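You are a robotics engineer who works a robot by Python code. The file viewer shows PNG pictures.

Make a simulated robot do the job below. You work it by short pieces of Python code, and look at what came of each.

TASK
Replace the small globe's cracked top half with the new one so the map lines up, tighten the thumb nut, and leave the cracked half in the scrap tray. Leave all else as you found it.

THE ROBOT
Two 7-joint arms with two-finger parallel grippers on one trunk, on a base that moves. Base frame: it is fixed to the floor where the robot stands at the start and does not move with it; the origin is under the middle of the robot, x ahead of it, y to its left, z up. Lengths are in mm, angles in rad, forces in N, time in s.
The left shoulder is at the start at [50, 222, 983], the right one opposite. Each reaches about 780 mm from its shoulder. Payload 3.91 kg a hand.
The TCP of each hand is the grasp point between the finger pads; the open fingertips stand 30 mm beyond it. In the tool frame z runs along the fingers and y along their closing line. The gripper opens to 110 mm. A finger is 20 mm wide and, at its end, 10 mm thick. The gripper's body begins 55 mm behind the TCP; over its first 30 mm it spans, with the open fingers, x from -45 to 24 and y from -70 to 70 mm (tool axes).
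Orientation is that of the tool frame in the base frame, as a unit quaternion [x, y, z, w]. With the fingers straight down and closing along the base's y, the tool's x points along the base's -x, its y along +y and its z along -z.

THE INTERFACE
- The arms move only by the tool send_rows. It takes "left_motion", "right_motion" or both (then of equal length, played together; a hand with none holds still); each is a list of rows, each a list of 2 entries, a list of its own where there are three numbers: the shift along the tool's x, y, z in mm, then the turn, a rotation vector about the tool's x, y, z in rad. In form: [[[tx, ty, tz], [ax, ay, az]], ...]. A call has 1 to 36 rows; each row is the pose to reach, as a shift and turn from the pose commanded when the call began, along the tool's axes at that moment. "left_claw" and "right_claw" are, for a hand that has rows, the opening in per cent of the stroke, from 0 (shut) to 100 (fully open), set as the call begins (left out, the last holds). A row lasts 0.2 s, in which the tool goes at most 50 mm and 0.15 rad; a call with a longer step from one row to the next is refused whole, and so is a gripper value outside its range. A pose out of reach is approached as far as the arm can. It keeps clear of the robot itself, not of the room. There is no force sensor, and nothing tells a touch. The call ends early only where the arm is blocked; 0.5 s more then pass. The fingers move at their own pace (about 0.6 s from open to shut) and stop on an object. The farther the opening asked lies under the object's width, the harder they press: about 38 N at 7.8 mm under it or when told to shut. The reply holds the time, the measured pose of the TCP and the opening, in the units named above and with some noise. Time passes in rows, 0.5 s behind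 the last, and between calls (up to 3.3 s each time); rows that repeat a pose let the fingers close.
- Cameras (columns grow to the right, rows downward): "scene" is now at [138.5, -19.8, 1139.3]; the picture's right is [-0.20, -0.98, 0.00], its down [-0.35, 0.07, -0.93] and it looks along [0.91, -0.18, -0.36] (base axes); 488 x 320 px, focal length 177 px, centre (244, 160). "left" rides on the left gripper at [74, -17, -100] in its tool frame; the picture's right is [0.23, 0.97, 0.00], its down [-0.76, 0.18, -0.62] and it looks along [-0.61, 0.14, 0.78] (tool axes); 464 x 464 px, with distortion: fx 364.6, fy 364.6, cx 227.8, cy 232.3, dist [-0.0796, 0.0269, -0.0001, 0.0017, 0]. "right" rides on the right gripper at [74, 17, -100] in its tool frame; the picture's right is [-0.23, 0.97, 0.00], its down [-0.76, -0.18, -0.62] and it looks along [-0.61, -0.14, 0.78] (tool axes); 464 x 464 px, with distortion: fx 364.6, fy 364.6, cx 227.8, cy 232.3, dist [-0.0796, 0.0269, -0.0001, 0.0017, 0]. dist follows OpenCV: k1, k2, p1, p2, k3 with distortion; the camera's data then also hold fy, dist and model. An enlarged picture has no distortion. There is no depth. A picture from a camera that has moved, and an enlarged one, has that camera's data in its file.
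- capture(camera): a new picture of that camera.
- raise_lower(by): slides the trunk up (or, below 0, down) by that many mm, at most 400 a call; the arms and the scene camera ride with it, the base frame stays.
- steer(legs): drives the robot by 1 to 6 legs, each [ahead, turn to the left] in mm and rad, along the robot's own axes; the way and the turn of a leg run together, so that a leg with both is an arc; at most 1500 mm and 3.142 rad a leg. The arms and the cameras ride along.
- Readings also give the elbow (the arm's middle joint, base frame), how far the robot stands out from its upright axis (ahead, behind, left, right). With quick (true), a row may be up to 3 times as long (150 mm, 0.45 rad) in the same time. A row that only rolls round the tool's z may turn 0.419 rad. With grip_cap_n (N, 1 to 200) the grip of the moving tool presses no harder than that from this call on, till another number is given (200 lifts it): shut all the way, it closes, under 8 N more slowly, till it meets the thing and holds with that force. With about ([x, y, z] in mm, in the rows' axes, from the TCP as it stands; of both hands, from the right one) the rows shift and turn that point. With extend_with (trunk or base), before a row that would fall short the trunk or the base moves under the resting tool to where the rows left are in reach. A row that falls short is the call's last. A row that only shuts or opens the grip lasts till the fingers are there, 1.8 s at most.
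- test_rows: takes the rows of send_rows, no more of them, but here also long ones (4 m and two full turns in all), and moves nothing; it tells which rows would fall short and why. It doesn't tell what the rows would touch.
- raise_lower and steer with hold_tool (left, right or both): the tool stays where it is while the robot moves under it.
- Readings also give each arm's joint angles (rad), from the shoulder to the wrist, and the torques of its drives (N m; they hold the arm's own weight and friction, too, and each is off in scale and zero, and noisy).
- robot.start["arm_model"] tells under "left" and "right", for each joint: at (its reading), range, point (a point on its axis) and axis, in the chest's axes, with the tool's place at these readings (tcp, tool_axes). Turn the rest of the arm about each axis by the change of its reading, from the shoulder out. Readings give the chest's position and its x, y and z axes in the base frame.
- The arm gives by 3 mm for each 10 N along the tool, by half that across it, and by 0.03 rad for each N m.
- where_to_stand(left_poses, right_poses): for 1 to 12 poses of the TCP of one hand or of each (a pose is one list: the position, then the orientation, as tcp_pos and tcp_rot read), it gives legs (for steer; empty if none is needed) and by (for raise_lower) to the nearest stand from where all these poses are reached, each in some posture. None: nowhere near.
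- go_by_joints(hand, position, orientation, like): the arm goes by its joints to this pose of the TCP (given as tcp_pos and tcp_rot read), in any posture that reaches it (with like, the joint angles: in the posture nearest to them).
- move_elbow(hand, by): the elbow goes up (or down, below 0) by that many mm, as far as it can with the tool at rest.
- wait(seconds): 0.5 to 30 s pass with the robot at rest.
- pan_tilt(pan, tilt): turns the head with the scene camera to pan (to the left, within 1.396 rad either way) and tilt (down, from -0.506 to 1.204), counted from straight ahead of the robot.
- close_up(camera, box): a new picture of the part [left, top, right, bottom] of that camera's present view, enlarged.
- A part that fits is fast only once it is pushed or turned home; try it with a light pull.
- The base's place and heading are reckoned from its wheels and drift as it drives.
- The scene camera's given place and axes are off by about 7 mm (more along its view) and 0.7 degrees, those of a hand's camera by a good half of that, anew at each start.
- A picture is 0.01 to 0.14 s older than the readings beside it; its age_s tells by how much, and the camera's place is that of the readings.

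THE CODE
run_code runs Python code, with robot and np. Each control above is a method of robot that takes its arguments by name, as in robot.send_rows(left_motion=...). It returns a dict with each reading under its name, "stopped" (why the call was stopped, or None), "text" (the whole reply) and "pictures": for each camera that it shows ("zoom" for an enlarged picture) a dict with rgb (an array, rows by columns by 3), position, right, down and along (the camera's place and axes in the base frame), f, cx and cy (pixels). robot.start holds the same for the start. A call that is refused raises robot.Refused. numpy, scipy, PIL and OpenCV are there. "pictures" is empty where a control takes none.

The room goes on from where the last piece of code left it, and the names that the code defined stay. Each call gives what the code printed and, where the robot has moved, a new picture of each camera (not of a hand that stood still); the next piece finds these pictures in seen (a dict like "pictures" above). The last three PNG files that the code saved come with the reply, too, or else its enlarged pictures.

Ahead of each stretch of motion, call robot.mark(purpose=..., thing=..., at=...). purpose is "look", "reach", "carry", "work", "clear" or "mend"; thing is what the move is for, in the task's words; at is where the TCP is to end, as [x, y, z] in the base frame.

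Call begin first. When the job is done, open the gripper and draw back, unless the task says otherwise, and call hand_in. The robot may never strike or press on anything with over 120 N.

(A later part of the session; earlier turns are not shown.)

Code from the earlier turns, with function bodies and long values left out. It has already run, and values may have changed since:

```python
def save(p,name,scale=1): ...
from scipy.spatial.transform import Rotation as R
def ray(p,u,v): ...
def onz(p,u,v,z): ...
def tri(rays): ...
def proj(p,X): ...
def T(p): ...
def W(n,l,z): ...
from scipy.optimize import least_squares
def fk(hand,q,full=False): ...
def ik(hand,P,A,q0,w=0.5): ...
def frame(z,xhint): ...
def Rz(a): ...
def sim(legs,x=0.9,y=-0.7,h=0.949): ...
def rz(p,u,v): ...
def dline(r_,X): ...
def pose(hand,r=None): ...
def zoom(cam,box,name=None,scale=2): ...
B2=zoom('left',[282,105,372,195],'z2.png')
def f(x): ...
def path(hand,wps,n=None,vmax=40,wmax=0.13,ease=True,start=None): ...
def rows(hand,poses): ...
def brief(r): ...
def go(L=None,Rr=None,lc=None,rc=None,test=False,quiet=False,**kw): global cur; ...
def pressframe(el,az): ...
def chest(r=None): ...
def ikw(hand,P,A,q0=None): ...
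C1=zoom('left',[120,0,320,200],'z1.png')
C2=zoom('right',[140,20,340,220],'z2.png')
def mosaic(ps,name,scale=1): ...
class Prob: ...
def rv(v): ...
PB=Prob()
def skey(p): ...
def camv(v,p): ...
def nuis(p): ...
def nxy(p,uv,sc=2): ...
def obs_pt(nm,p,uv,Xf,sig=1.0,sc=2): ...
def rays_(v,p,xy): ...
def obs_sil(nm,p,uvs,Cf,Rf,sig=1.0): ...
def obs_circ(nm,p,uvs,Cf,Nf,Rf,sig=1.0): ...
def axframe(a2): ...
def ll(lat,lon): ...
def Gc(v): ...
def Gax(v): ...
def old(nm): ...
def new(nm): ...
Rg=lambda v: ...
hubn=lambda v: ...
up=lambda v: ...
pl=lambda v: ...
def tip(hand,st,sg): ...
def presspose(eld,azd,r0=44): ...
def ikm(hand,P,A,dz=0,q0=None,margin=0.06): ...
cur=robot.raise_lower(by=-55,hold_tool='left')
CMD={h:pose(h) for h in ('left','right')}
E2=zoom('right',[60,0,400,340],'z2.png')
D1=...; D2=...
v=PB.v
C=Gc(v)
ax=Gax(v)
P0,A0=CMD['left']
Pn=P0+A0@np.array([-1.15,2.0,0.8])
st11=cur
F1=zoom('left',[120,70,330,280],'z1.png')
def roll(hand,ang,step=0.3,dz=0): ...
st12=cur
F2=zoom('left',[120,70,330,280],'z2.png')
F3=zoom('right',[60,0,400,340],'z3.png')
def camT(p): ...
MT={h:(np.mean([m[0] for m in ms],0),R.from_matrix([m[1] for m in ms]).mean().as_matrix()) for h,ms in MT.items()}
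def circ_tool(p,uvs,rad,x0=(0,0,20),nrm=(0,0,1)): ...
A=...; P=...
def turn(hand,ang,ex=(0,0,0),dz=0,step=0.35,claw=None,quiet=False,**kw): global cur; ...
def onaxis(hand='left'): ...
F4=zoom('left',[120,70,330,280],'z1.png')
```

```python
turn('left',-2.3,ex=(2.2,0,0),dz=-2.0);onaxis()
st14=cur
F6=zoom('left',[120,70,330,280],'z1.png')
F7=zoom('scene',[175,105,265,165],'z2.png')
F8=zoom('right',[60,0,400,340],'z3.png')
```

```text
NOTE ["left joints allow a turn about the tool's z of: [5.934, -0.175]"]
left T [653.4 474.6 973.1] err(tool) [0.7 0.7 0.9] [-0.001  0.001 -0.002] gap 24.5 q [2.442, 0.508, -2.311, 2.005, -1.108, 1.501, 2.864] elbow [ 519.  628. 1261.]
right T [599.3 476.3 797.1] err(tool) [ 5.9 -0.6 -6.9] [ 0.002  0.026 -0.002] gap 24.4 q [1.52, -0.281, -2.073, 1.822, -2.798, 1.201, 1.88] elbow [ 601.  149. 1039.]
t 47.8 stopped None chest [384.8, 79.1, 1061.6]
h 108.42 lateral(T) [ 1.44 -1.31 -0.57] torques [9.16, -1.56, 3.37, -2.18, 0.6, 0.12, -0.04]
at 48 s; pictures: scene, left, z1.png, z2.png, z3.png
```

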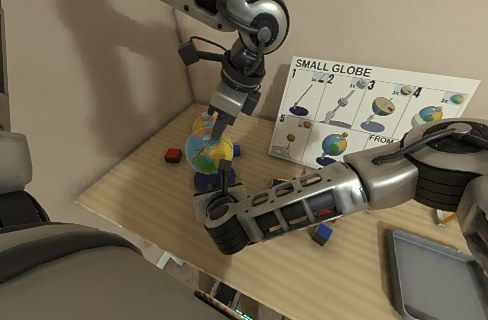

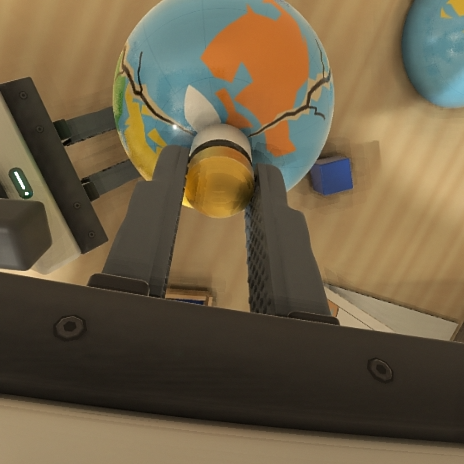

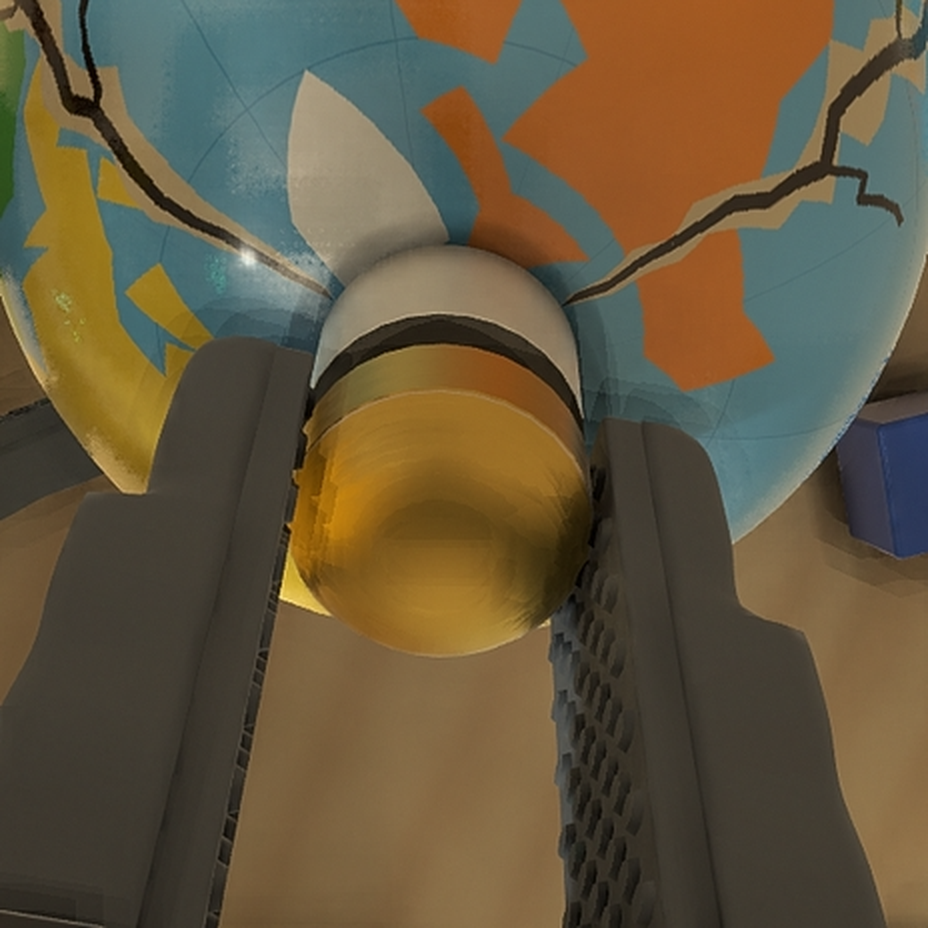

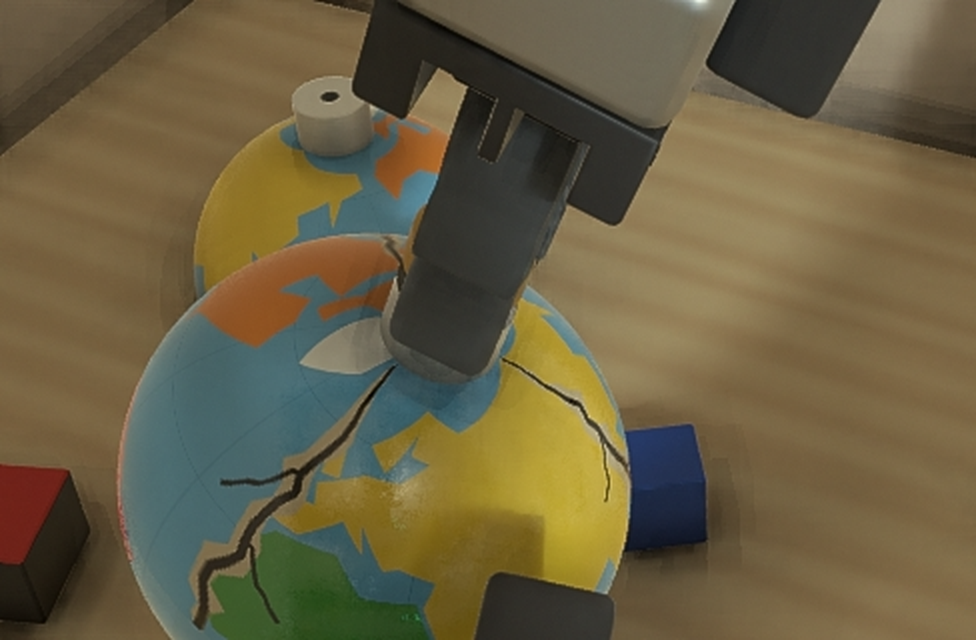

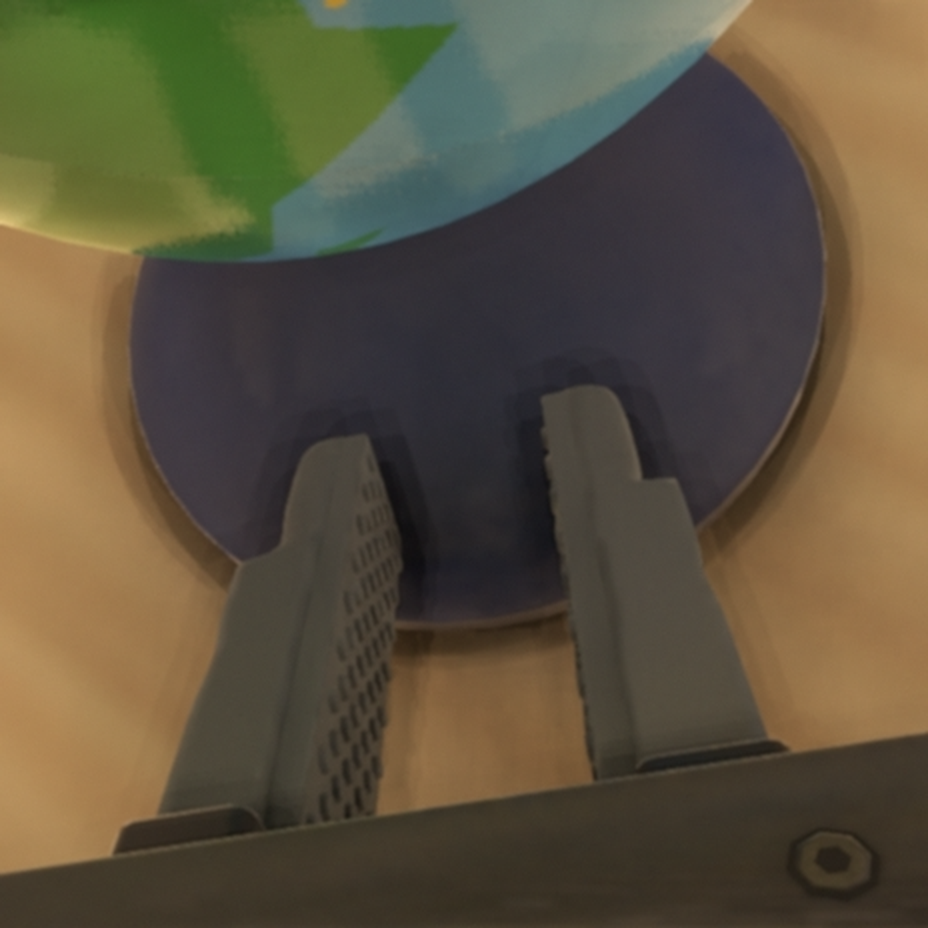

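```python
P0,A0=CMD['left']
go(L=[(P0+2.5*ax,A0)]);onaxis()
st15=cur
F9=zoom('left',[120,70,330,280],'z1.png')
F10=zoom('right',[60,0,400,340],'z3.png')
```

```text
NOTE ["left joints allow a turn about the tool's z of: [5.934, -0.175]"]
left T [651.  473.6 971.9] err(tool) [-0.3 -1.8  4.2] [-0.002  0.005 -0.004] gap 24.5 q [2.442, 0.504, -2.309, 2.005, -1.107, 1.503, 2.868] elbow [ 518.  630. 1257.]
right T [599.3 476.3 797.2] err(tool) [ 6.  -0.6 -7. ] [0.001 0.026 0.   ] gap 24.4 q [1.52, -0.279, -2.072, 1.824, -2.798, 1.201, 1.88] elbow [ 601.  149. 1039.]
t 48.2 stopped None chest [385.0, 79.2, 1061.5]
h 107.69 lateral(T) [-0.91 -2.58 -1.1 ] torques [10.18, -2.06, 4.77, -2.82, 0.34, 0.0, 0.0]
at 48 s; pictures: scene, z1.png, z3.png
```

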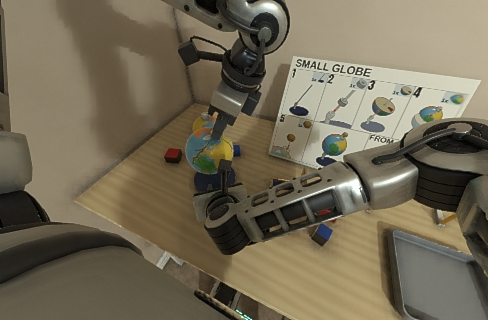

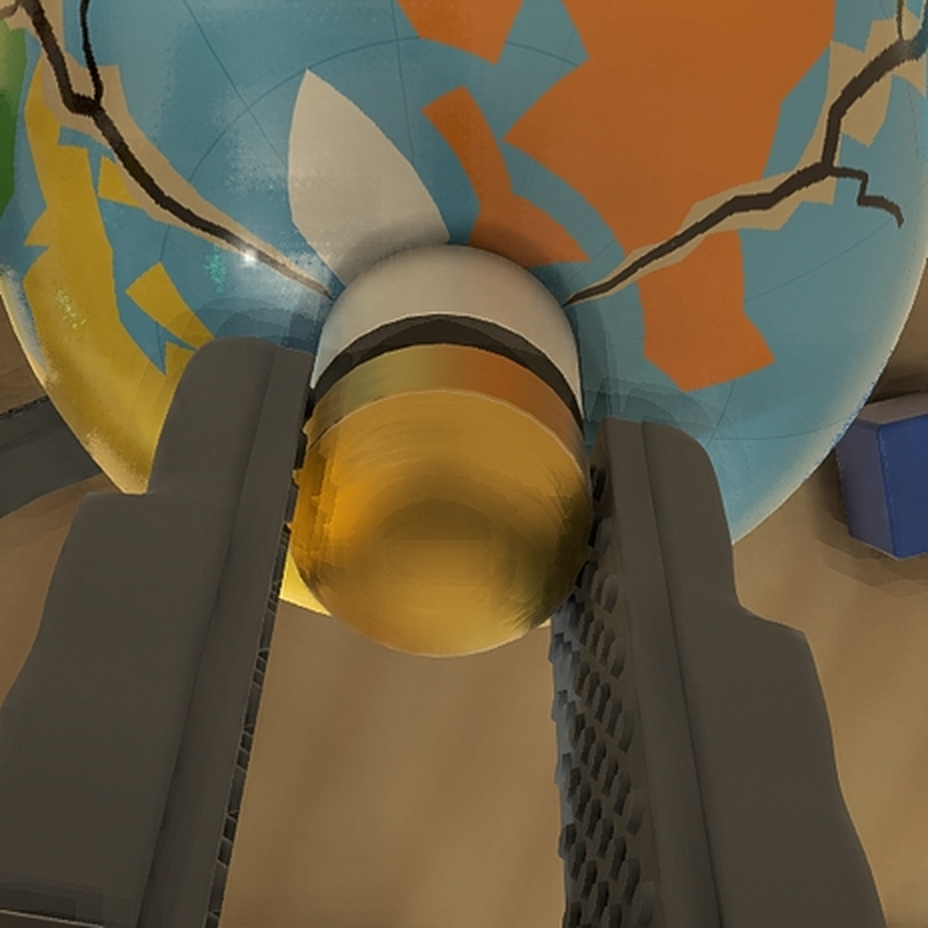

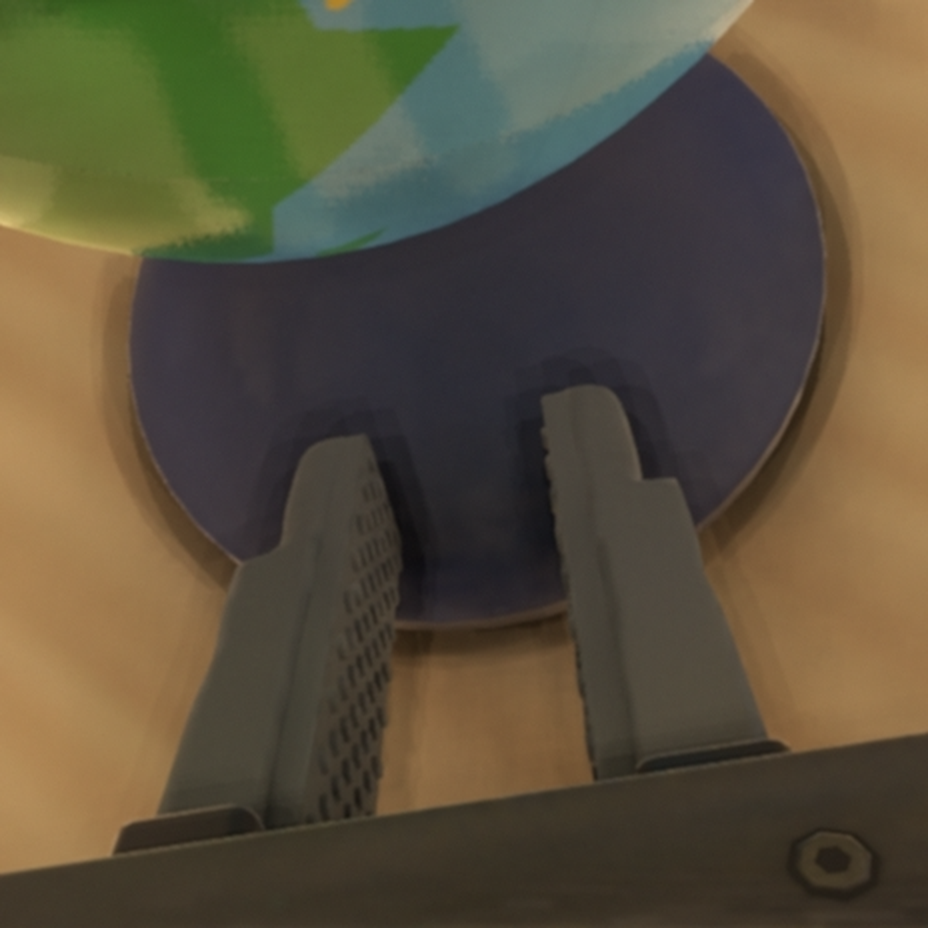

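```python
P0,A0=CMD['left']
Pn=P0-3.3*ax
robot.mark(purpose="work", thing="thumb nut", at=Pn.tolist())
go(L=[(Pn,A0)],lc=38,quiet=True)
st16=cur
F11=zoom('left',[120,70,330,280],'z1.png')
Pn=Pn+A0@[2.0,0,0]
go(L=[(Pn,A0)],quiet=True) if False else None
n=15
P1,_=CMD['left']
rws=[[[2.0,0,0],[0,0,0.1]]]+[[[2.0,0,0],[0,0,0.1+5.6*(i+1)/14]] for i in range(14)]
cur=robot.send_rows(left_motion=rws);CMD['left']=(Pn,A0@Rz(5.7));brief(cur);onaxis()
st17=cur
F12=zoom('left',[120,70,330,280],'z2.png')
```

```text
NOTE ["left joints allow a turn about the tool's z of: [5.934, -0.175]"]
left T [652.1 475.2 972.8] err(tool) [-0.3 -0.7  0.7] [-0.001  0.     0.005] gap 41.4 q [2.119, 0.675, -1.915, 2.007, -1.295, 1.805, -2.728] elbow [ 550.  668. 1184.]
right T [599.3 476.1 797.1] err(tool) [ 5.8 -0.5 -7. ] [ 0.004  0.028 -0.001] gap 24.4 q [1.52, -0.281, -2.072, 1.824, -2.796, 1.201, 1.88] elbow [ 601.  149. 1039.]
t 52.4 stopped None chest [384.7, 78.9, 1061.2]
h 107.9 lateral(T) [ 0.19 -0.91 -0.39] torques [9.81, -0.71, 4.48, -1.04, -0.14, 0.29, -0.06]
at 52 s; pictures: scene, left, z1.png, z2.png
```

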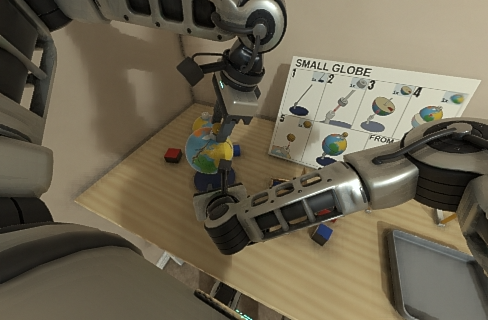

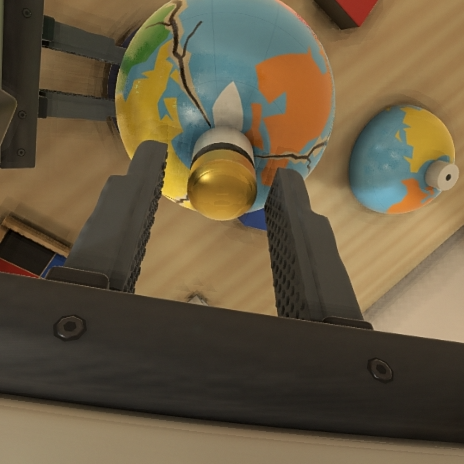

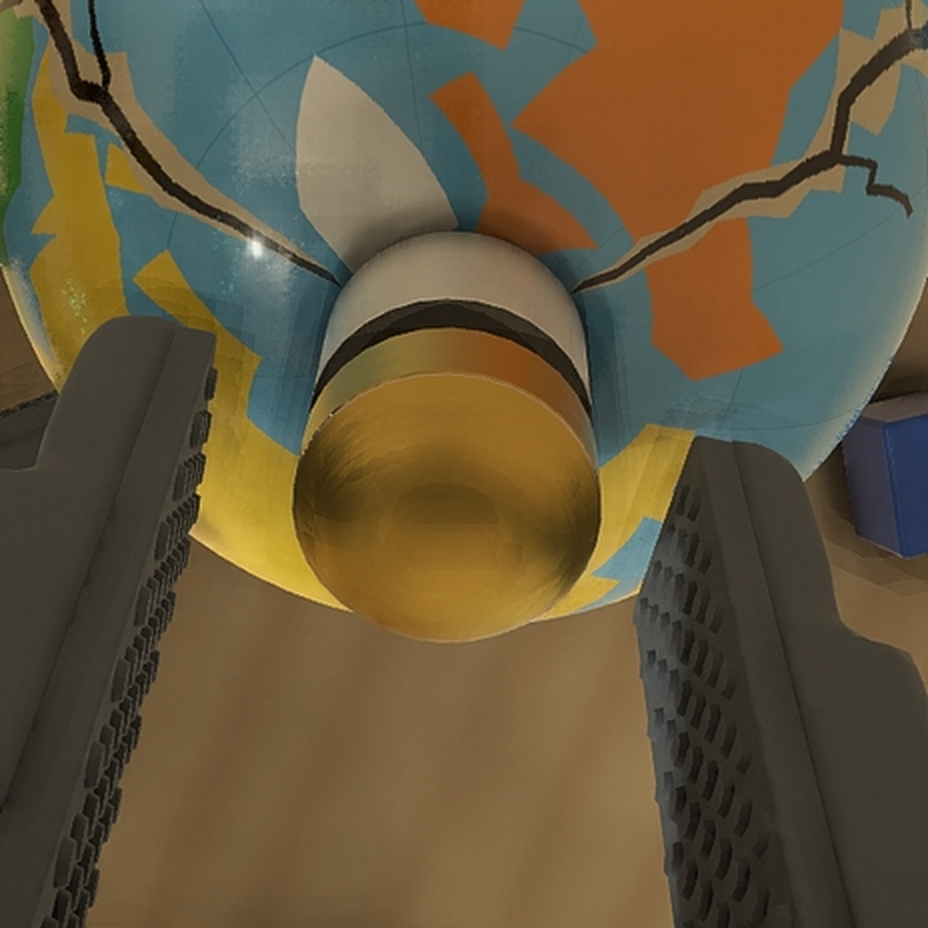

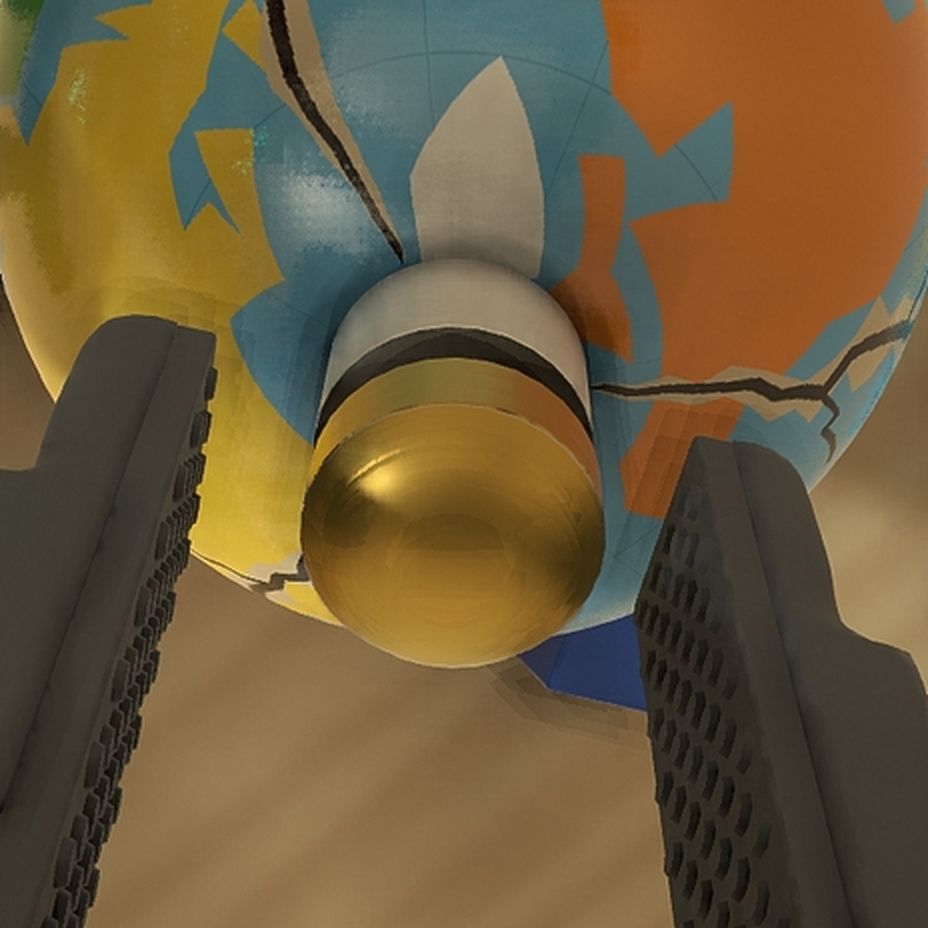

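```python
print(circ_tool(F12,[(302,535),(605,535),(453,404),(453,668),(352,436),(558,439)],13.21))
P0,A0=CMD['left']
Pn=P0+A0@np.array([0.4,1.3,0.0])
go(L=[(Pn,A0)],lc=0,quiet=True)
F13=zoom('left',[120,70,330,280],'z1.png')
turn('left',-5.7,dz=-2.5,step=0.38);onaxis()
st18=cur
F14=zoom('left',[120,70,330,280],'z2.png')
F15=zoom('right',[60,0,400,340],'z3.png')
```

```text
(array([ 0.3 ,  1.99, 18.61]), array([-0.14, -0.19,  0.05,  0.13,  0.02,  0.12]))
NOTE ["left joints allow a turn about the tool's z of: [0.175, -5.934]"]
NOTE ["left joints allow a turn about the tool's z of: [5.934, -0.175]"]
left T [653.2 476.3 972.1] err(tool) [-1.1 -0.1  4.2] [-0.002 -0.001  0.002] gap 24.1 q [2.464, 0.503, -2.332, 2.005, -1.093, 1.487, 2.847] elbow [ 515.  626. 1264.]
right T [599.3 476.3 797.1] err(tool) [ 5.9 -0.6 -6.9] [ 0.003  0.027 -0.001] gap 24.4 q [1.522, -0.279, -2.07, 1.826, -2.796, 1.201, 1.878] elbow [ 601.  149. 1039.]
t 56.4 stopped None chest [385.4, 78.7, 1060.3]
h 106.83 lateral(T) [ 1.27 -0.24 -0.11] torques [11.4, -1.45, 4.57, -3.4, -0.17, 0.83, 0.01]
at 56 s; pictures: scene, left, z1.png, z2.png, z3.png
```

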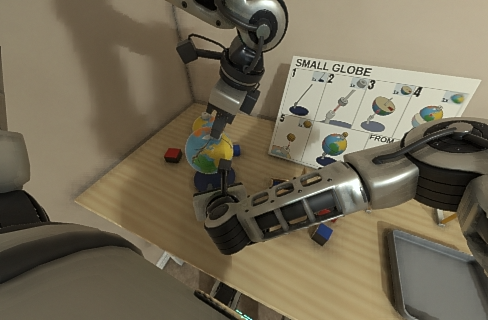

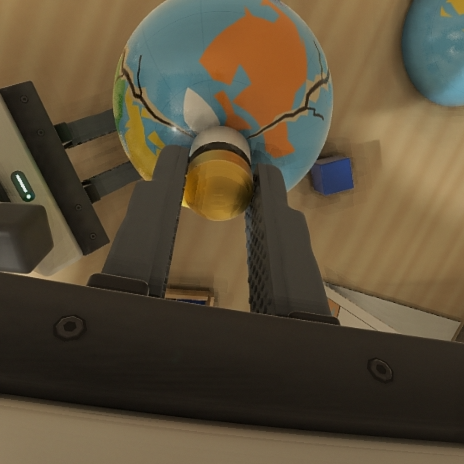

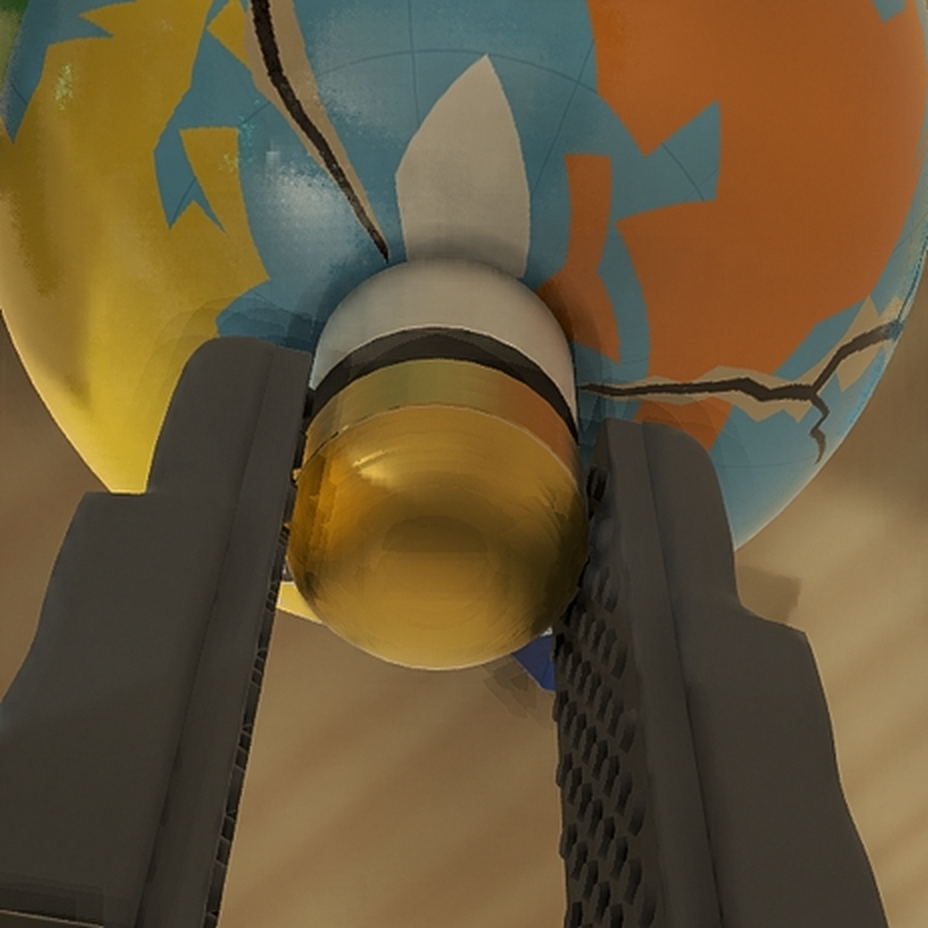

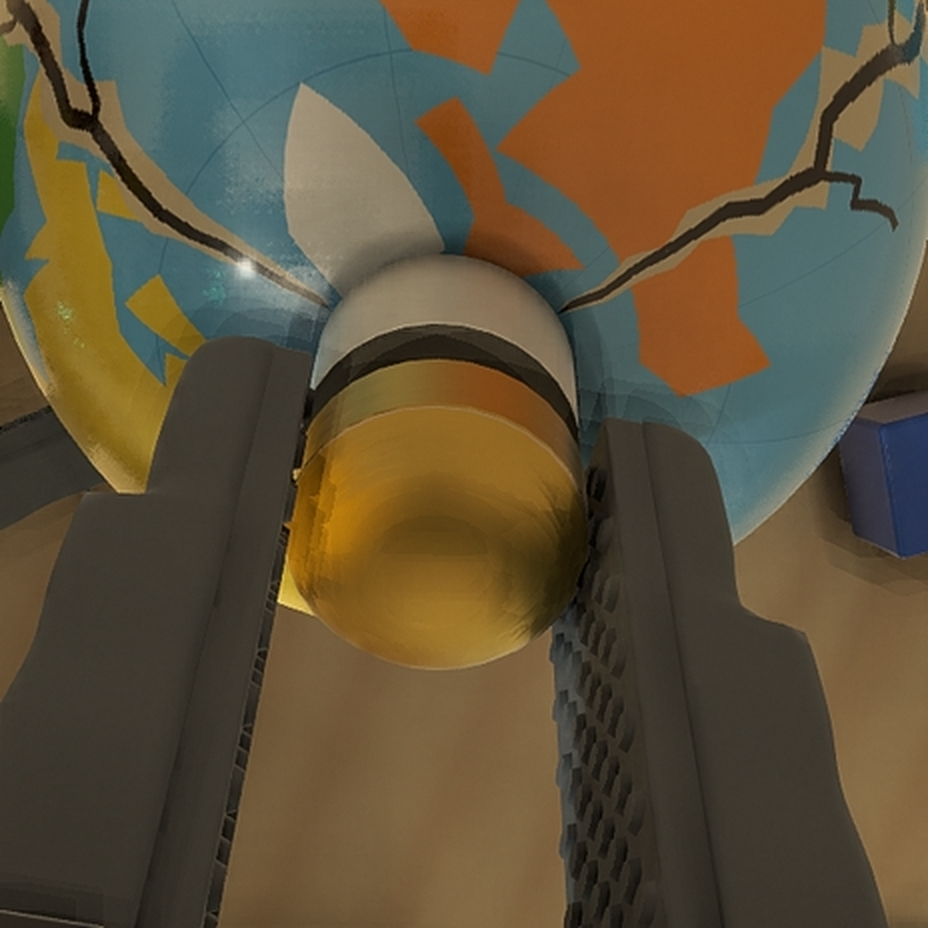

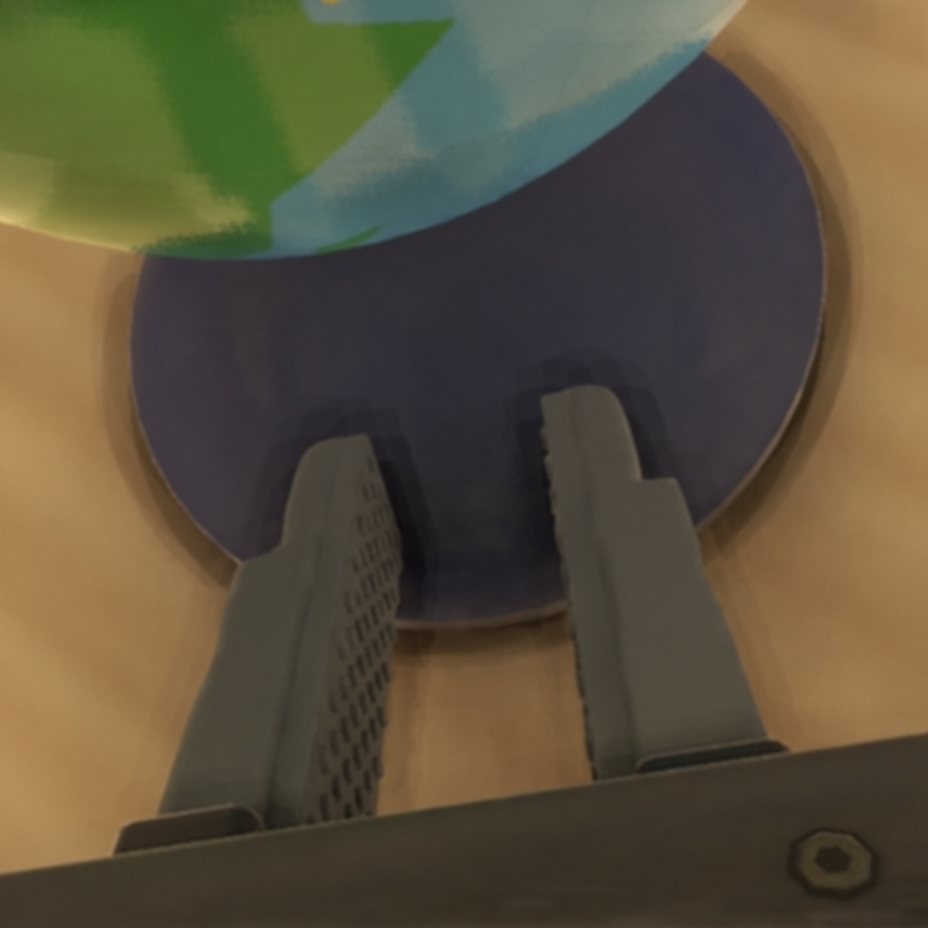

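```python
def gap(p,col=220):
    g=p['rgb'][:,col-6:col+7].astype(float).mean(1); lum=g.mean(1)
    d=np.diff(lum); i=120+int(np.argmin(d[120:185])); j=i+3+int(np.argmax(d[i+3:i+32]))
    def sub(k,s): 
        w=np.clip(s*d[k-2:k+3],0,None); return (w*np.arange(k-2,k+3)).sum()/w.sum()+0.5
    a,b=sub(i,-1),sub(j,1); return round(a,1),round(b,1),round(b-a,1)
for p in (F1,F2,F4,F6,F9,F11,F12,F13,F14): print(gap(p))
def stroke_off():
    global cur
    rws=[[[0,0,1.6],[0,0,0.0]],[[0,0,1.6],[0,0,0.15]]]+[[[0,0,1.6],[0,0,0.15+5.55*(i+1)/14]] for i in range(14)]
    cur=robot.send_rows(left_motion=rws,left_claw=34)
    P0,A0=CMD['left'];CMD['left']=(P0+1.6*A0[:,2],A0@Rz(5.7))
    if cur['stopped']: print(cur['stopped'])
    go(L=[CMD['left']],lc=0,quiet=True)
    a=zoom('left',[120,70,330,280],'z1.png')
    turn('left',-5.7,dz=-2.5,step=0.39,quiet=True);onaxis()
    b=zoom('left',[120,70,330,280],'z2.png')
    print('gap before/after',gap(a),gap(b),cur['left_finger_gap'])
    return a,b
a,b=stroke_off()
```

```text
(np.float64(155.7), np.float64(168.2), np.float64(12.5))
(np.float64(156.7), np.float64(171.4), np.float64(14.6))
(np.float64(155.4), np.float64(171.7), np.float64(16.3))
(np.float64(156.7), np.float64(171.8), np.float64(15.1))
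(np.float64(156.7), np.float64(171.7), np.float64(15.1))
(np.float64(149.6), np.float64(163.7), np.float64(14.1))
(np.float64(163.6), np.float64(178.8), np.float64(15.2))
(np.float64(163.3), np.float64(179.1), np.float64(15.8))
(np.float64(161.7), np.float64(179.2), np.float64(17.5))
NOTE ["left joints allow a turn about the tool's z of: [0.175, -5.934]"]
NOTE ["left joints allow a turn about the tool's z of: [5.934, -0.175]"]
h 110.0 lateral(T) [-0.41  1.33  0.57] torques [10.82, -1.65, 3.38, -2.65, -0.86, 0.43, 0.0]
gap before/after (np.float64(163.3), np.float64(180.8), np.float64(17.5)) (np.float64(161.5), np.float64(180.9), np.float64(19.4)) 24.9
at 64 s; pictures: scene, z1.png, z2.png
```

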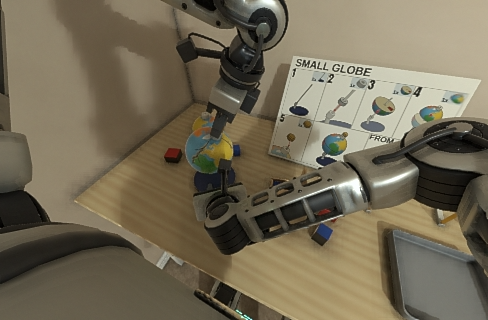

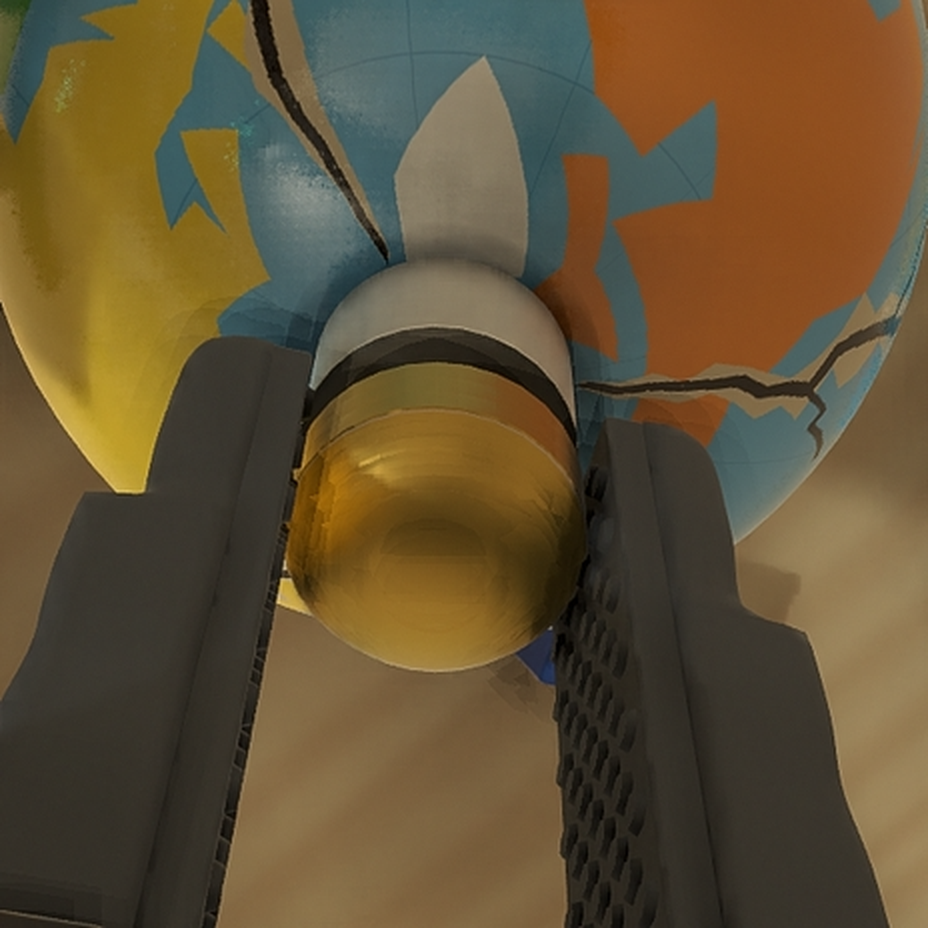

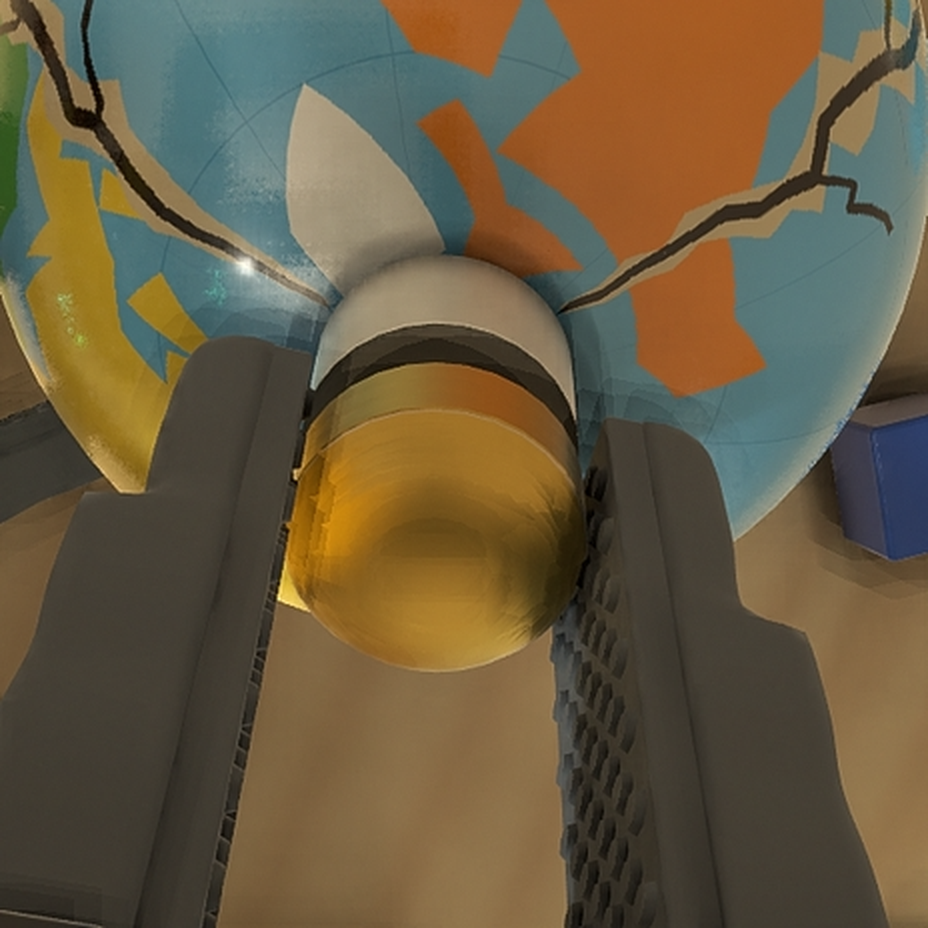

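```python
a,b=stroke_off()
brief(cur)
```

```text
NOTE ["left joints allow a turn about the tool's z of: [0.175, -5.934]"]
NOTE ["left joints allow a turn about the tool's z of: [5.934, -0.175]"]
h 112.1 lateral(T) [0.6  1.52 0.65] torques [10.5, -0.9, 3.98, -1.9, -0.18, 0.36, -0.05]
gap before/after (np.float64(160.9), np.float64(180.7), np.float64(19.8)) (np.float64(155.8), np.float64(180.7), np.float64(24.8)) 24.9
left T [652.6 476.  977.7] err(tool) [ 0.9 -0.5  0.8] [-0.001 -0.001 -0.003] gap 24.9 q [2.457, 0.513, -2.311, 2.0, -1.096, 1.508, 2.85] elbow [ 515.  630. 1259.]
right T [599.3 476.1 797.1] err(tool) [ 5.8 -0.5 -7. ] [ 0.002  0.026 -0.002] gap 24.5 q [1.522, -0.279, -2.072, 1.824, -2.796, 1.201, 1.88] elbow [ 601.  149. 1039.]
t 71.9 stopped None chest [384.5, 79.2, 1060.7]
at 72 s; pictures: scene, z1.png, z2.png
```

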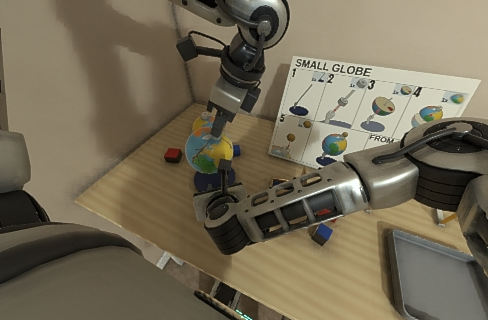

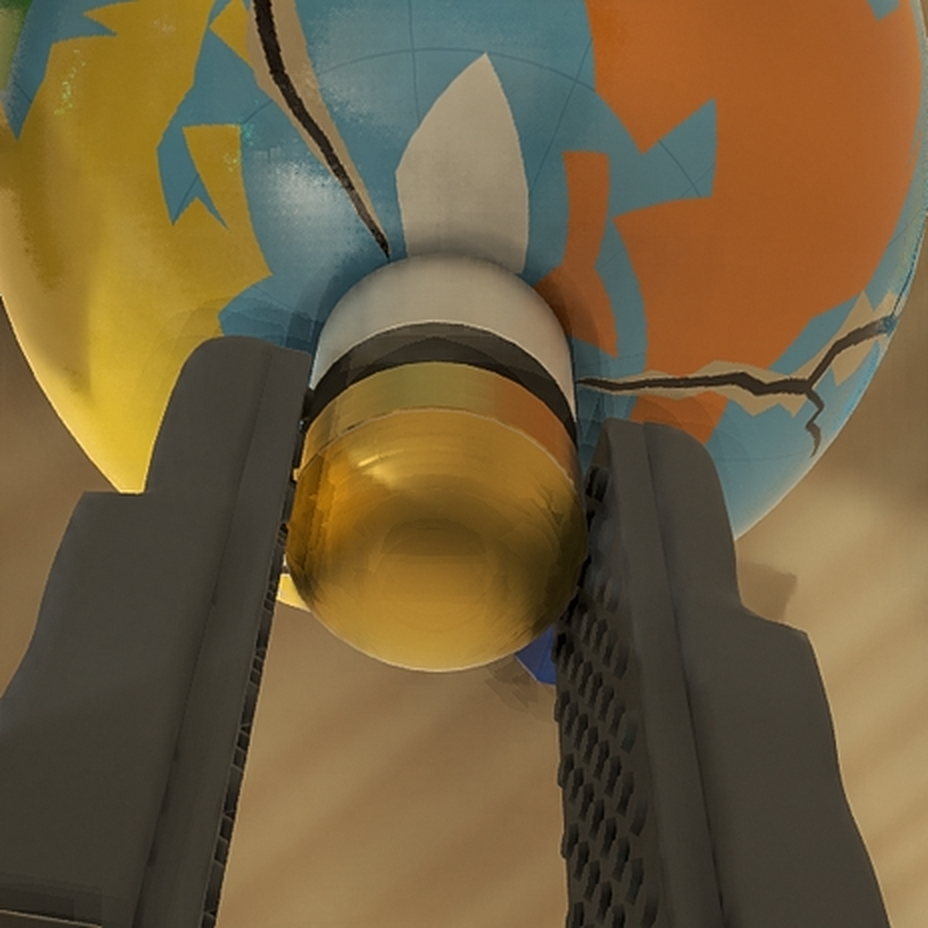

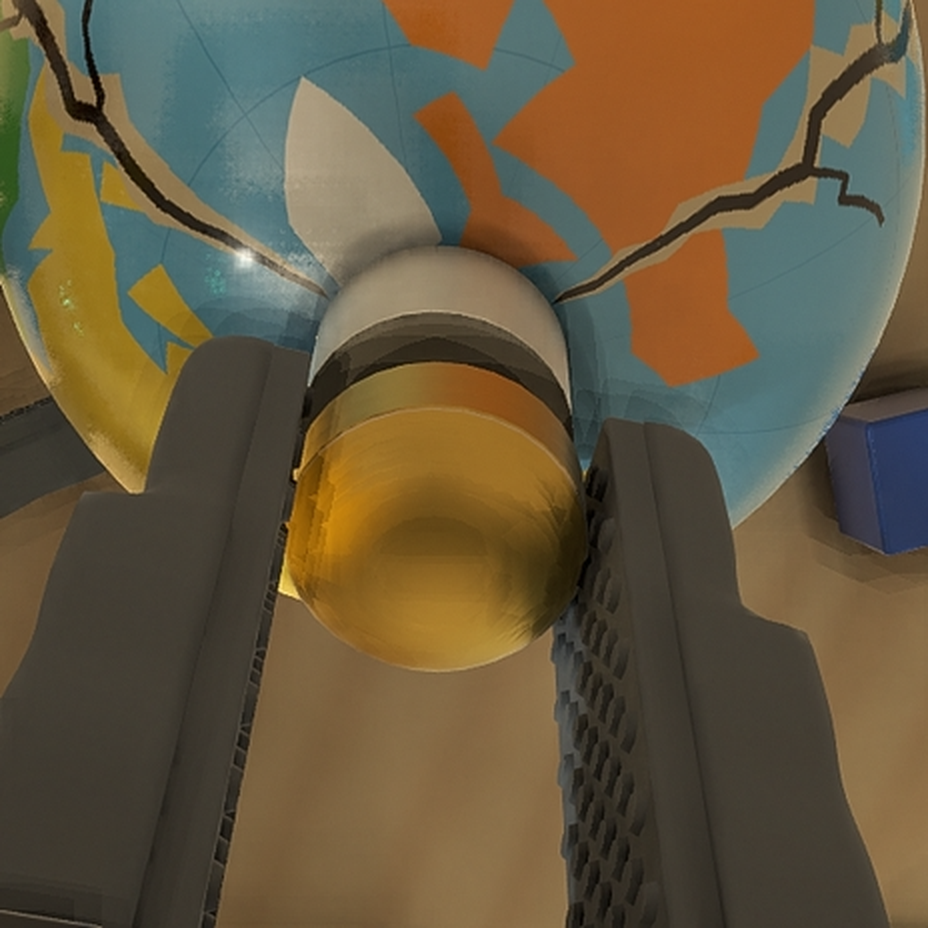

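```python
NUTOFF=(CMD['left'][0].copy(),CMD['left'][1].copy()); NUTIMG=b
PRESS=(CMD['right'][0].copy(),CMD['right'][1].copy())
_zoom=zoom
def zoom(cam,box,name=None,scale=2):
    p=_zoom(cam,box,name,scale); p['cmd']={h:(CMD[h][0].copy(),CMD[h][1].copy()) for h in CMD}; return p
b['cmd']={'left':NUTOFF}
RREF=zoom('right',[60,0,400,340]); RREF2=zoom('right',[100,0,320,110])
P0,A0=CMD['left'];u=-A0[:,2]
robot.mark(purpose="carry", thing="thumb nut", at=W(560,635,795).tolist())
go(L=[(P0+d*u,A0) for d in (2,6,14,26,40)]);onaxis()
G1=zoom('left',[120,20,330,230],'z1.png')
G2=zoom('scene',[175,105,265,165],'z2.png')
```

```text
NOTE ["left joints allow a turn about the tool's z of: [5.934, -0.349]"]
left T [ 651.8  459.5 1012.7] err(tool) [-0.2 -1.7  2.1] [-0.001 -0.003  0.002] gap 24.9 q [2.501, 0.48, -2.25, 1.936, -1.018, 1.588, 2.817] elbow [ 508.  621. 1272.]
right T [599.3 476.1 797.1] err(tool) [ 5.8 -0.5 -7. ] [ 0.004  0.028 -0.003] gap 24.5 q [1.522, -0.279, -2.072, 1.824, -2.796, 1.201, 1.88] elbow [ 601.  149. 1039.]
t 73.4 stopped None chest [384.4, 79.2, 1060.7]
h 150.73 lateral(T) [-0.38  0.31  0.14] torques [9.35, -2.1, 3.76, -2.63, -0.26, 0.41, -0.01]
at 73 s; pictures: scene, left, z1.png, z2.png
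```

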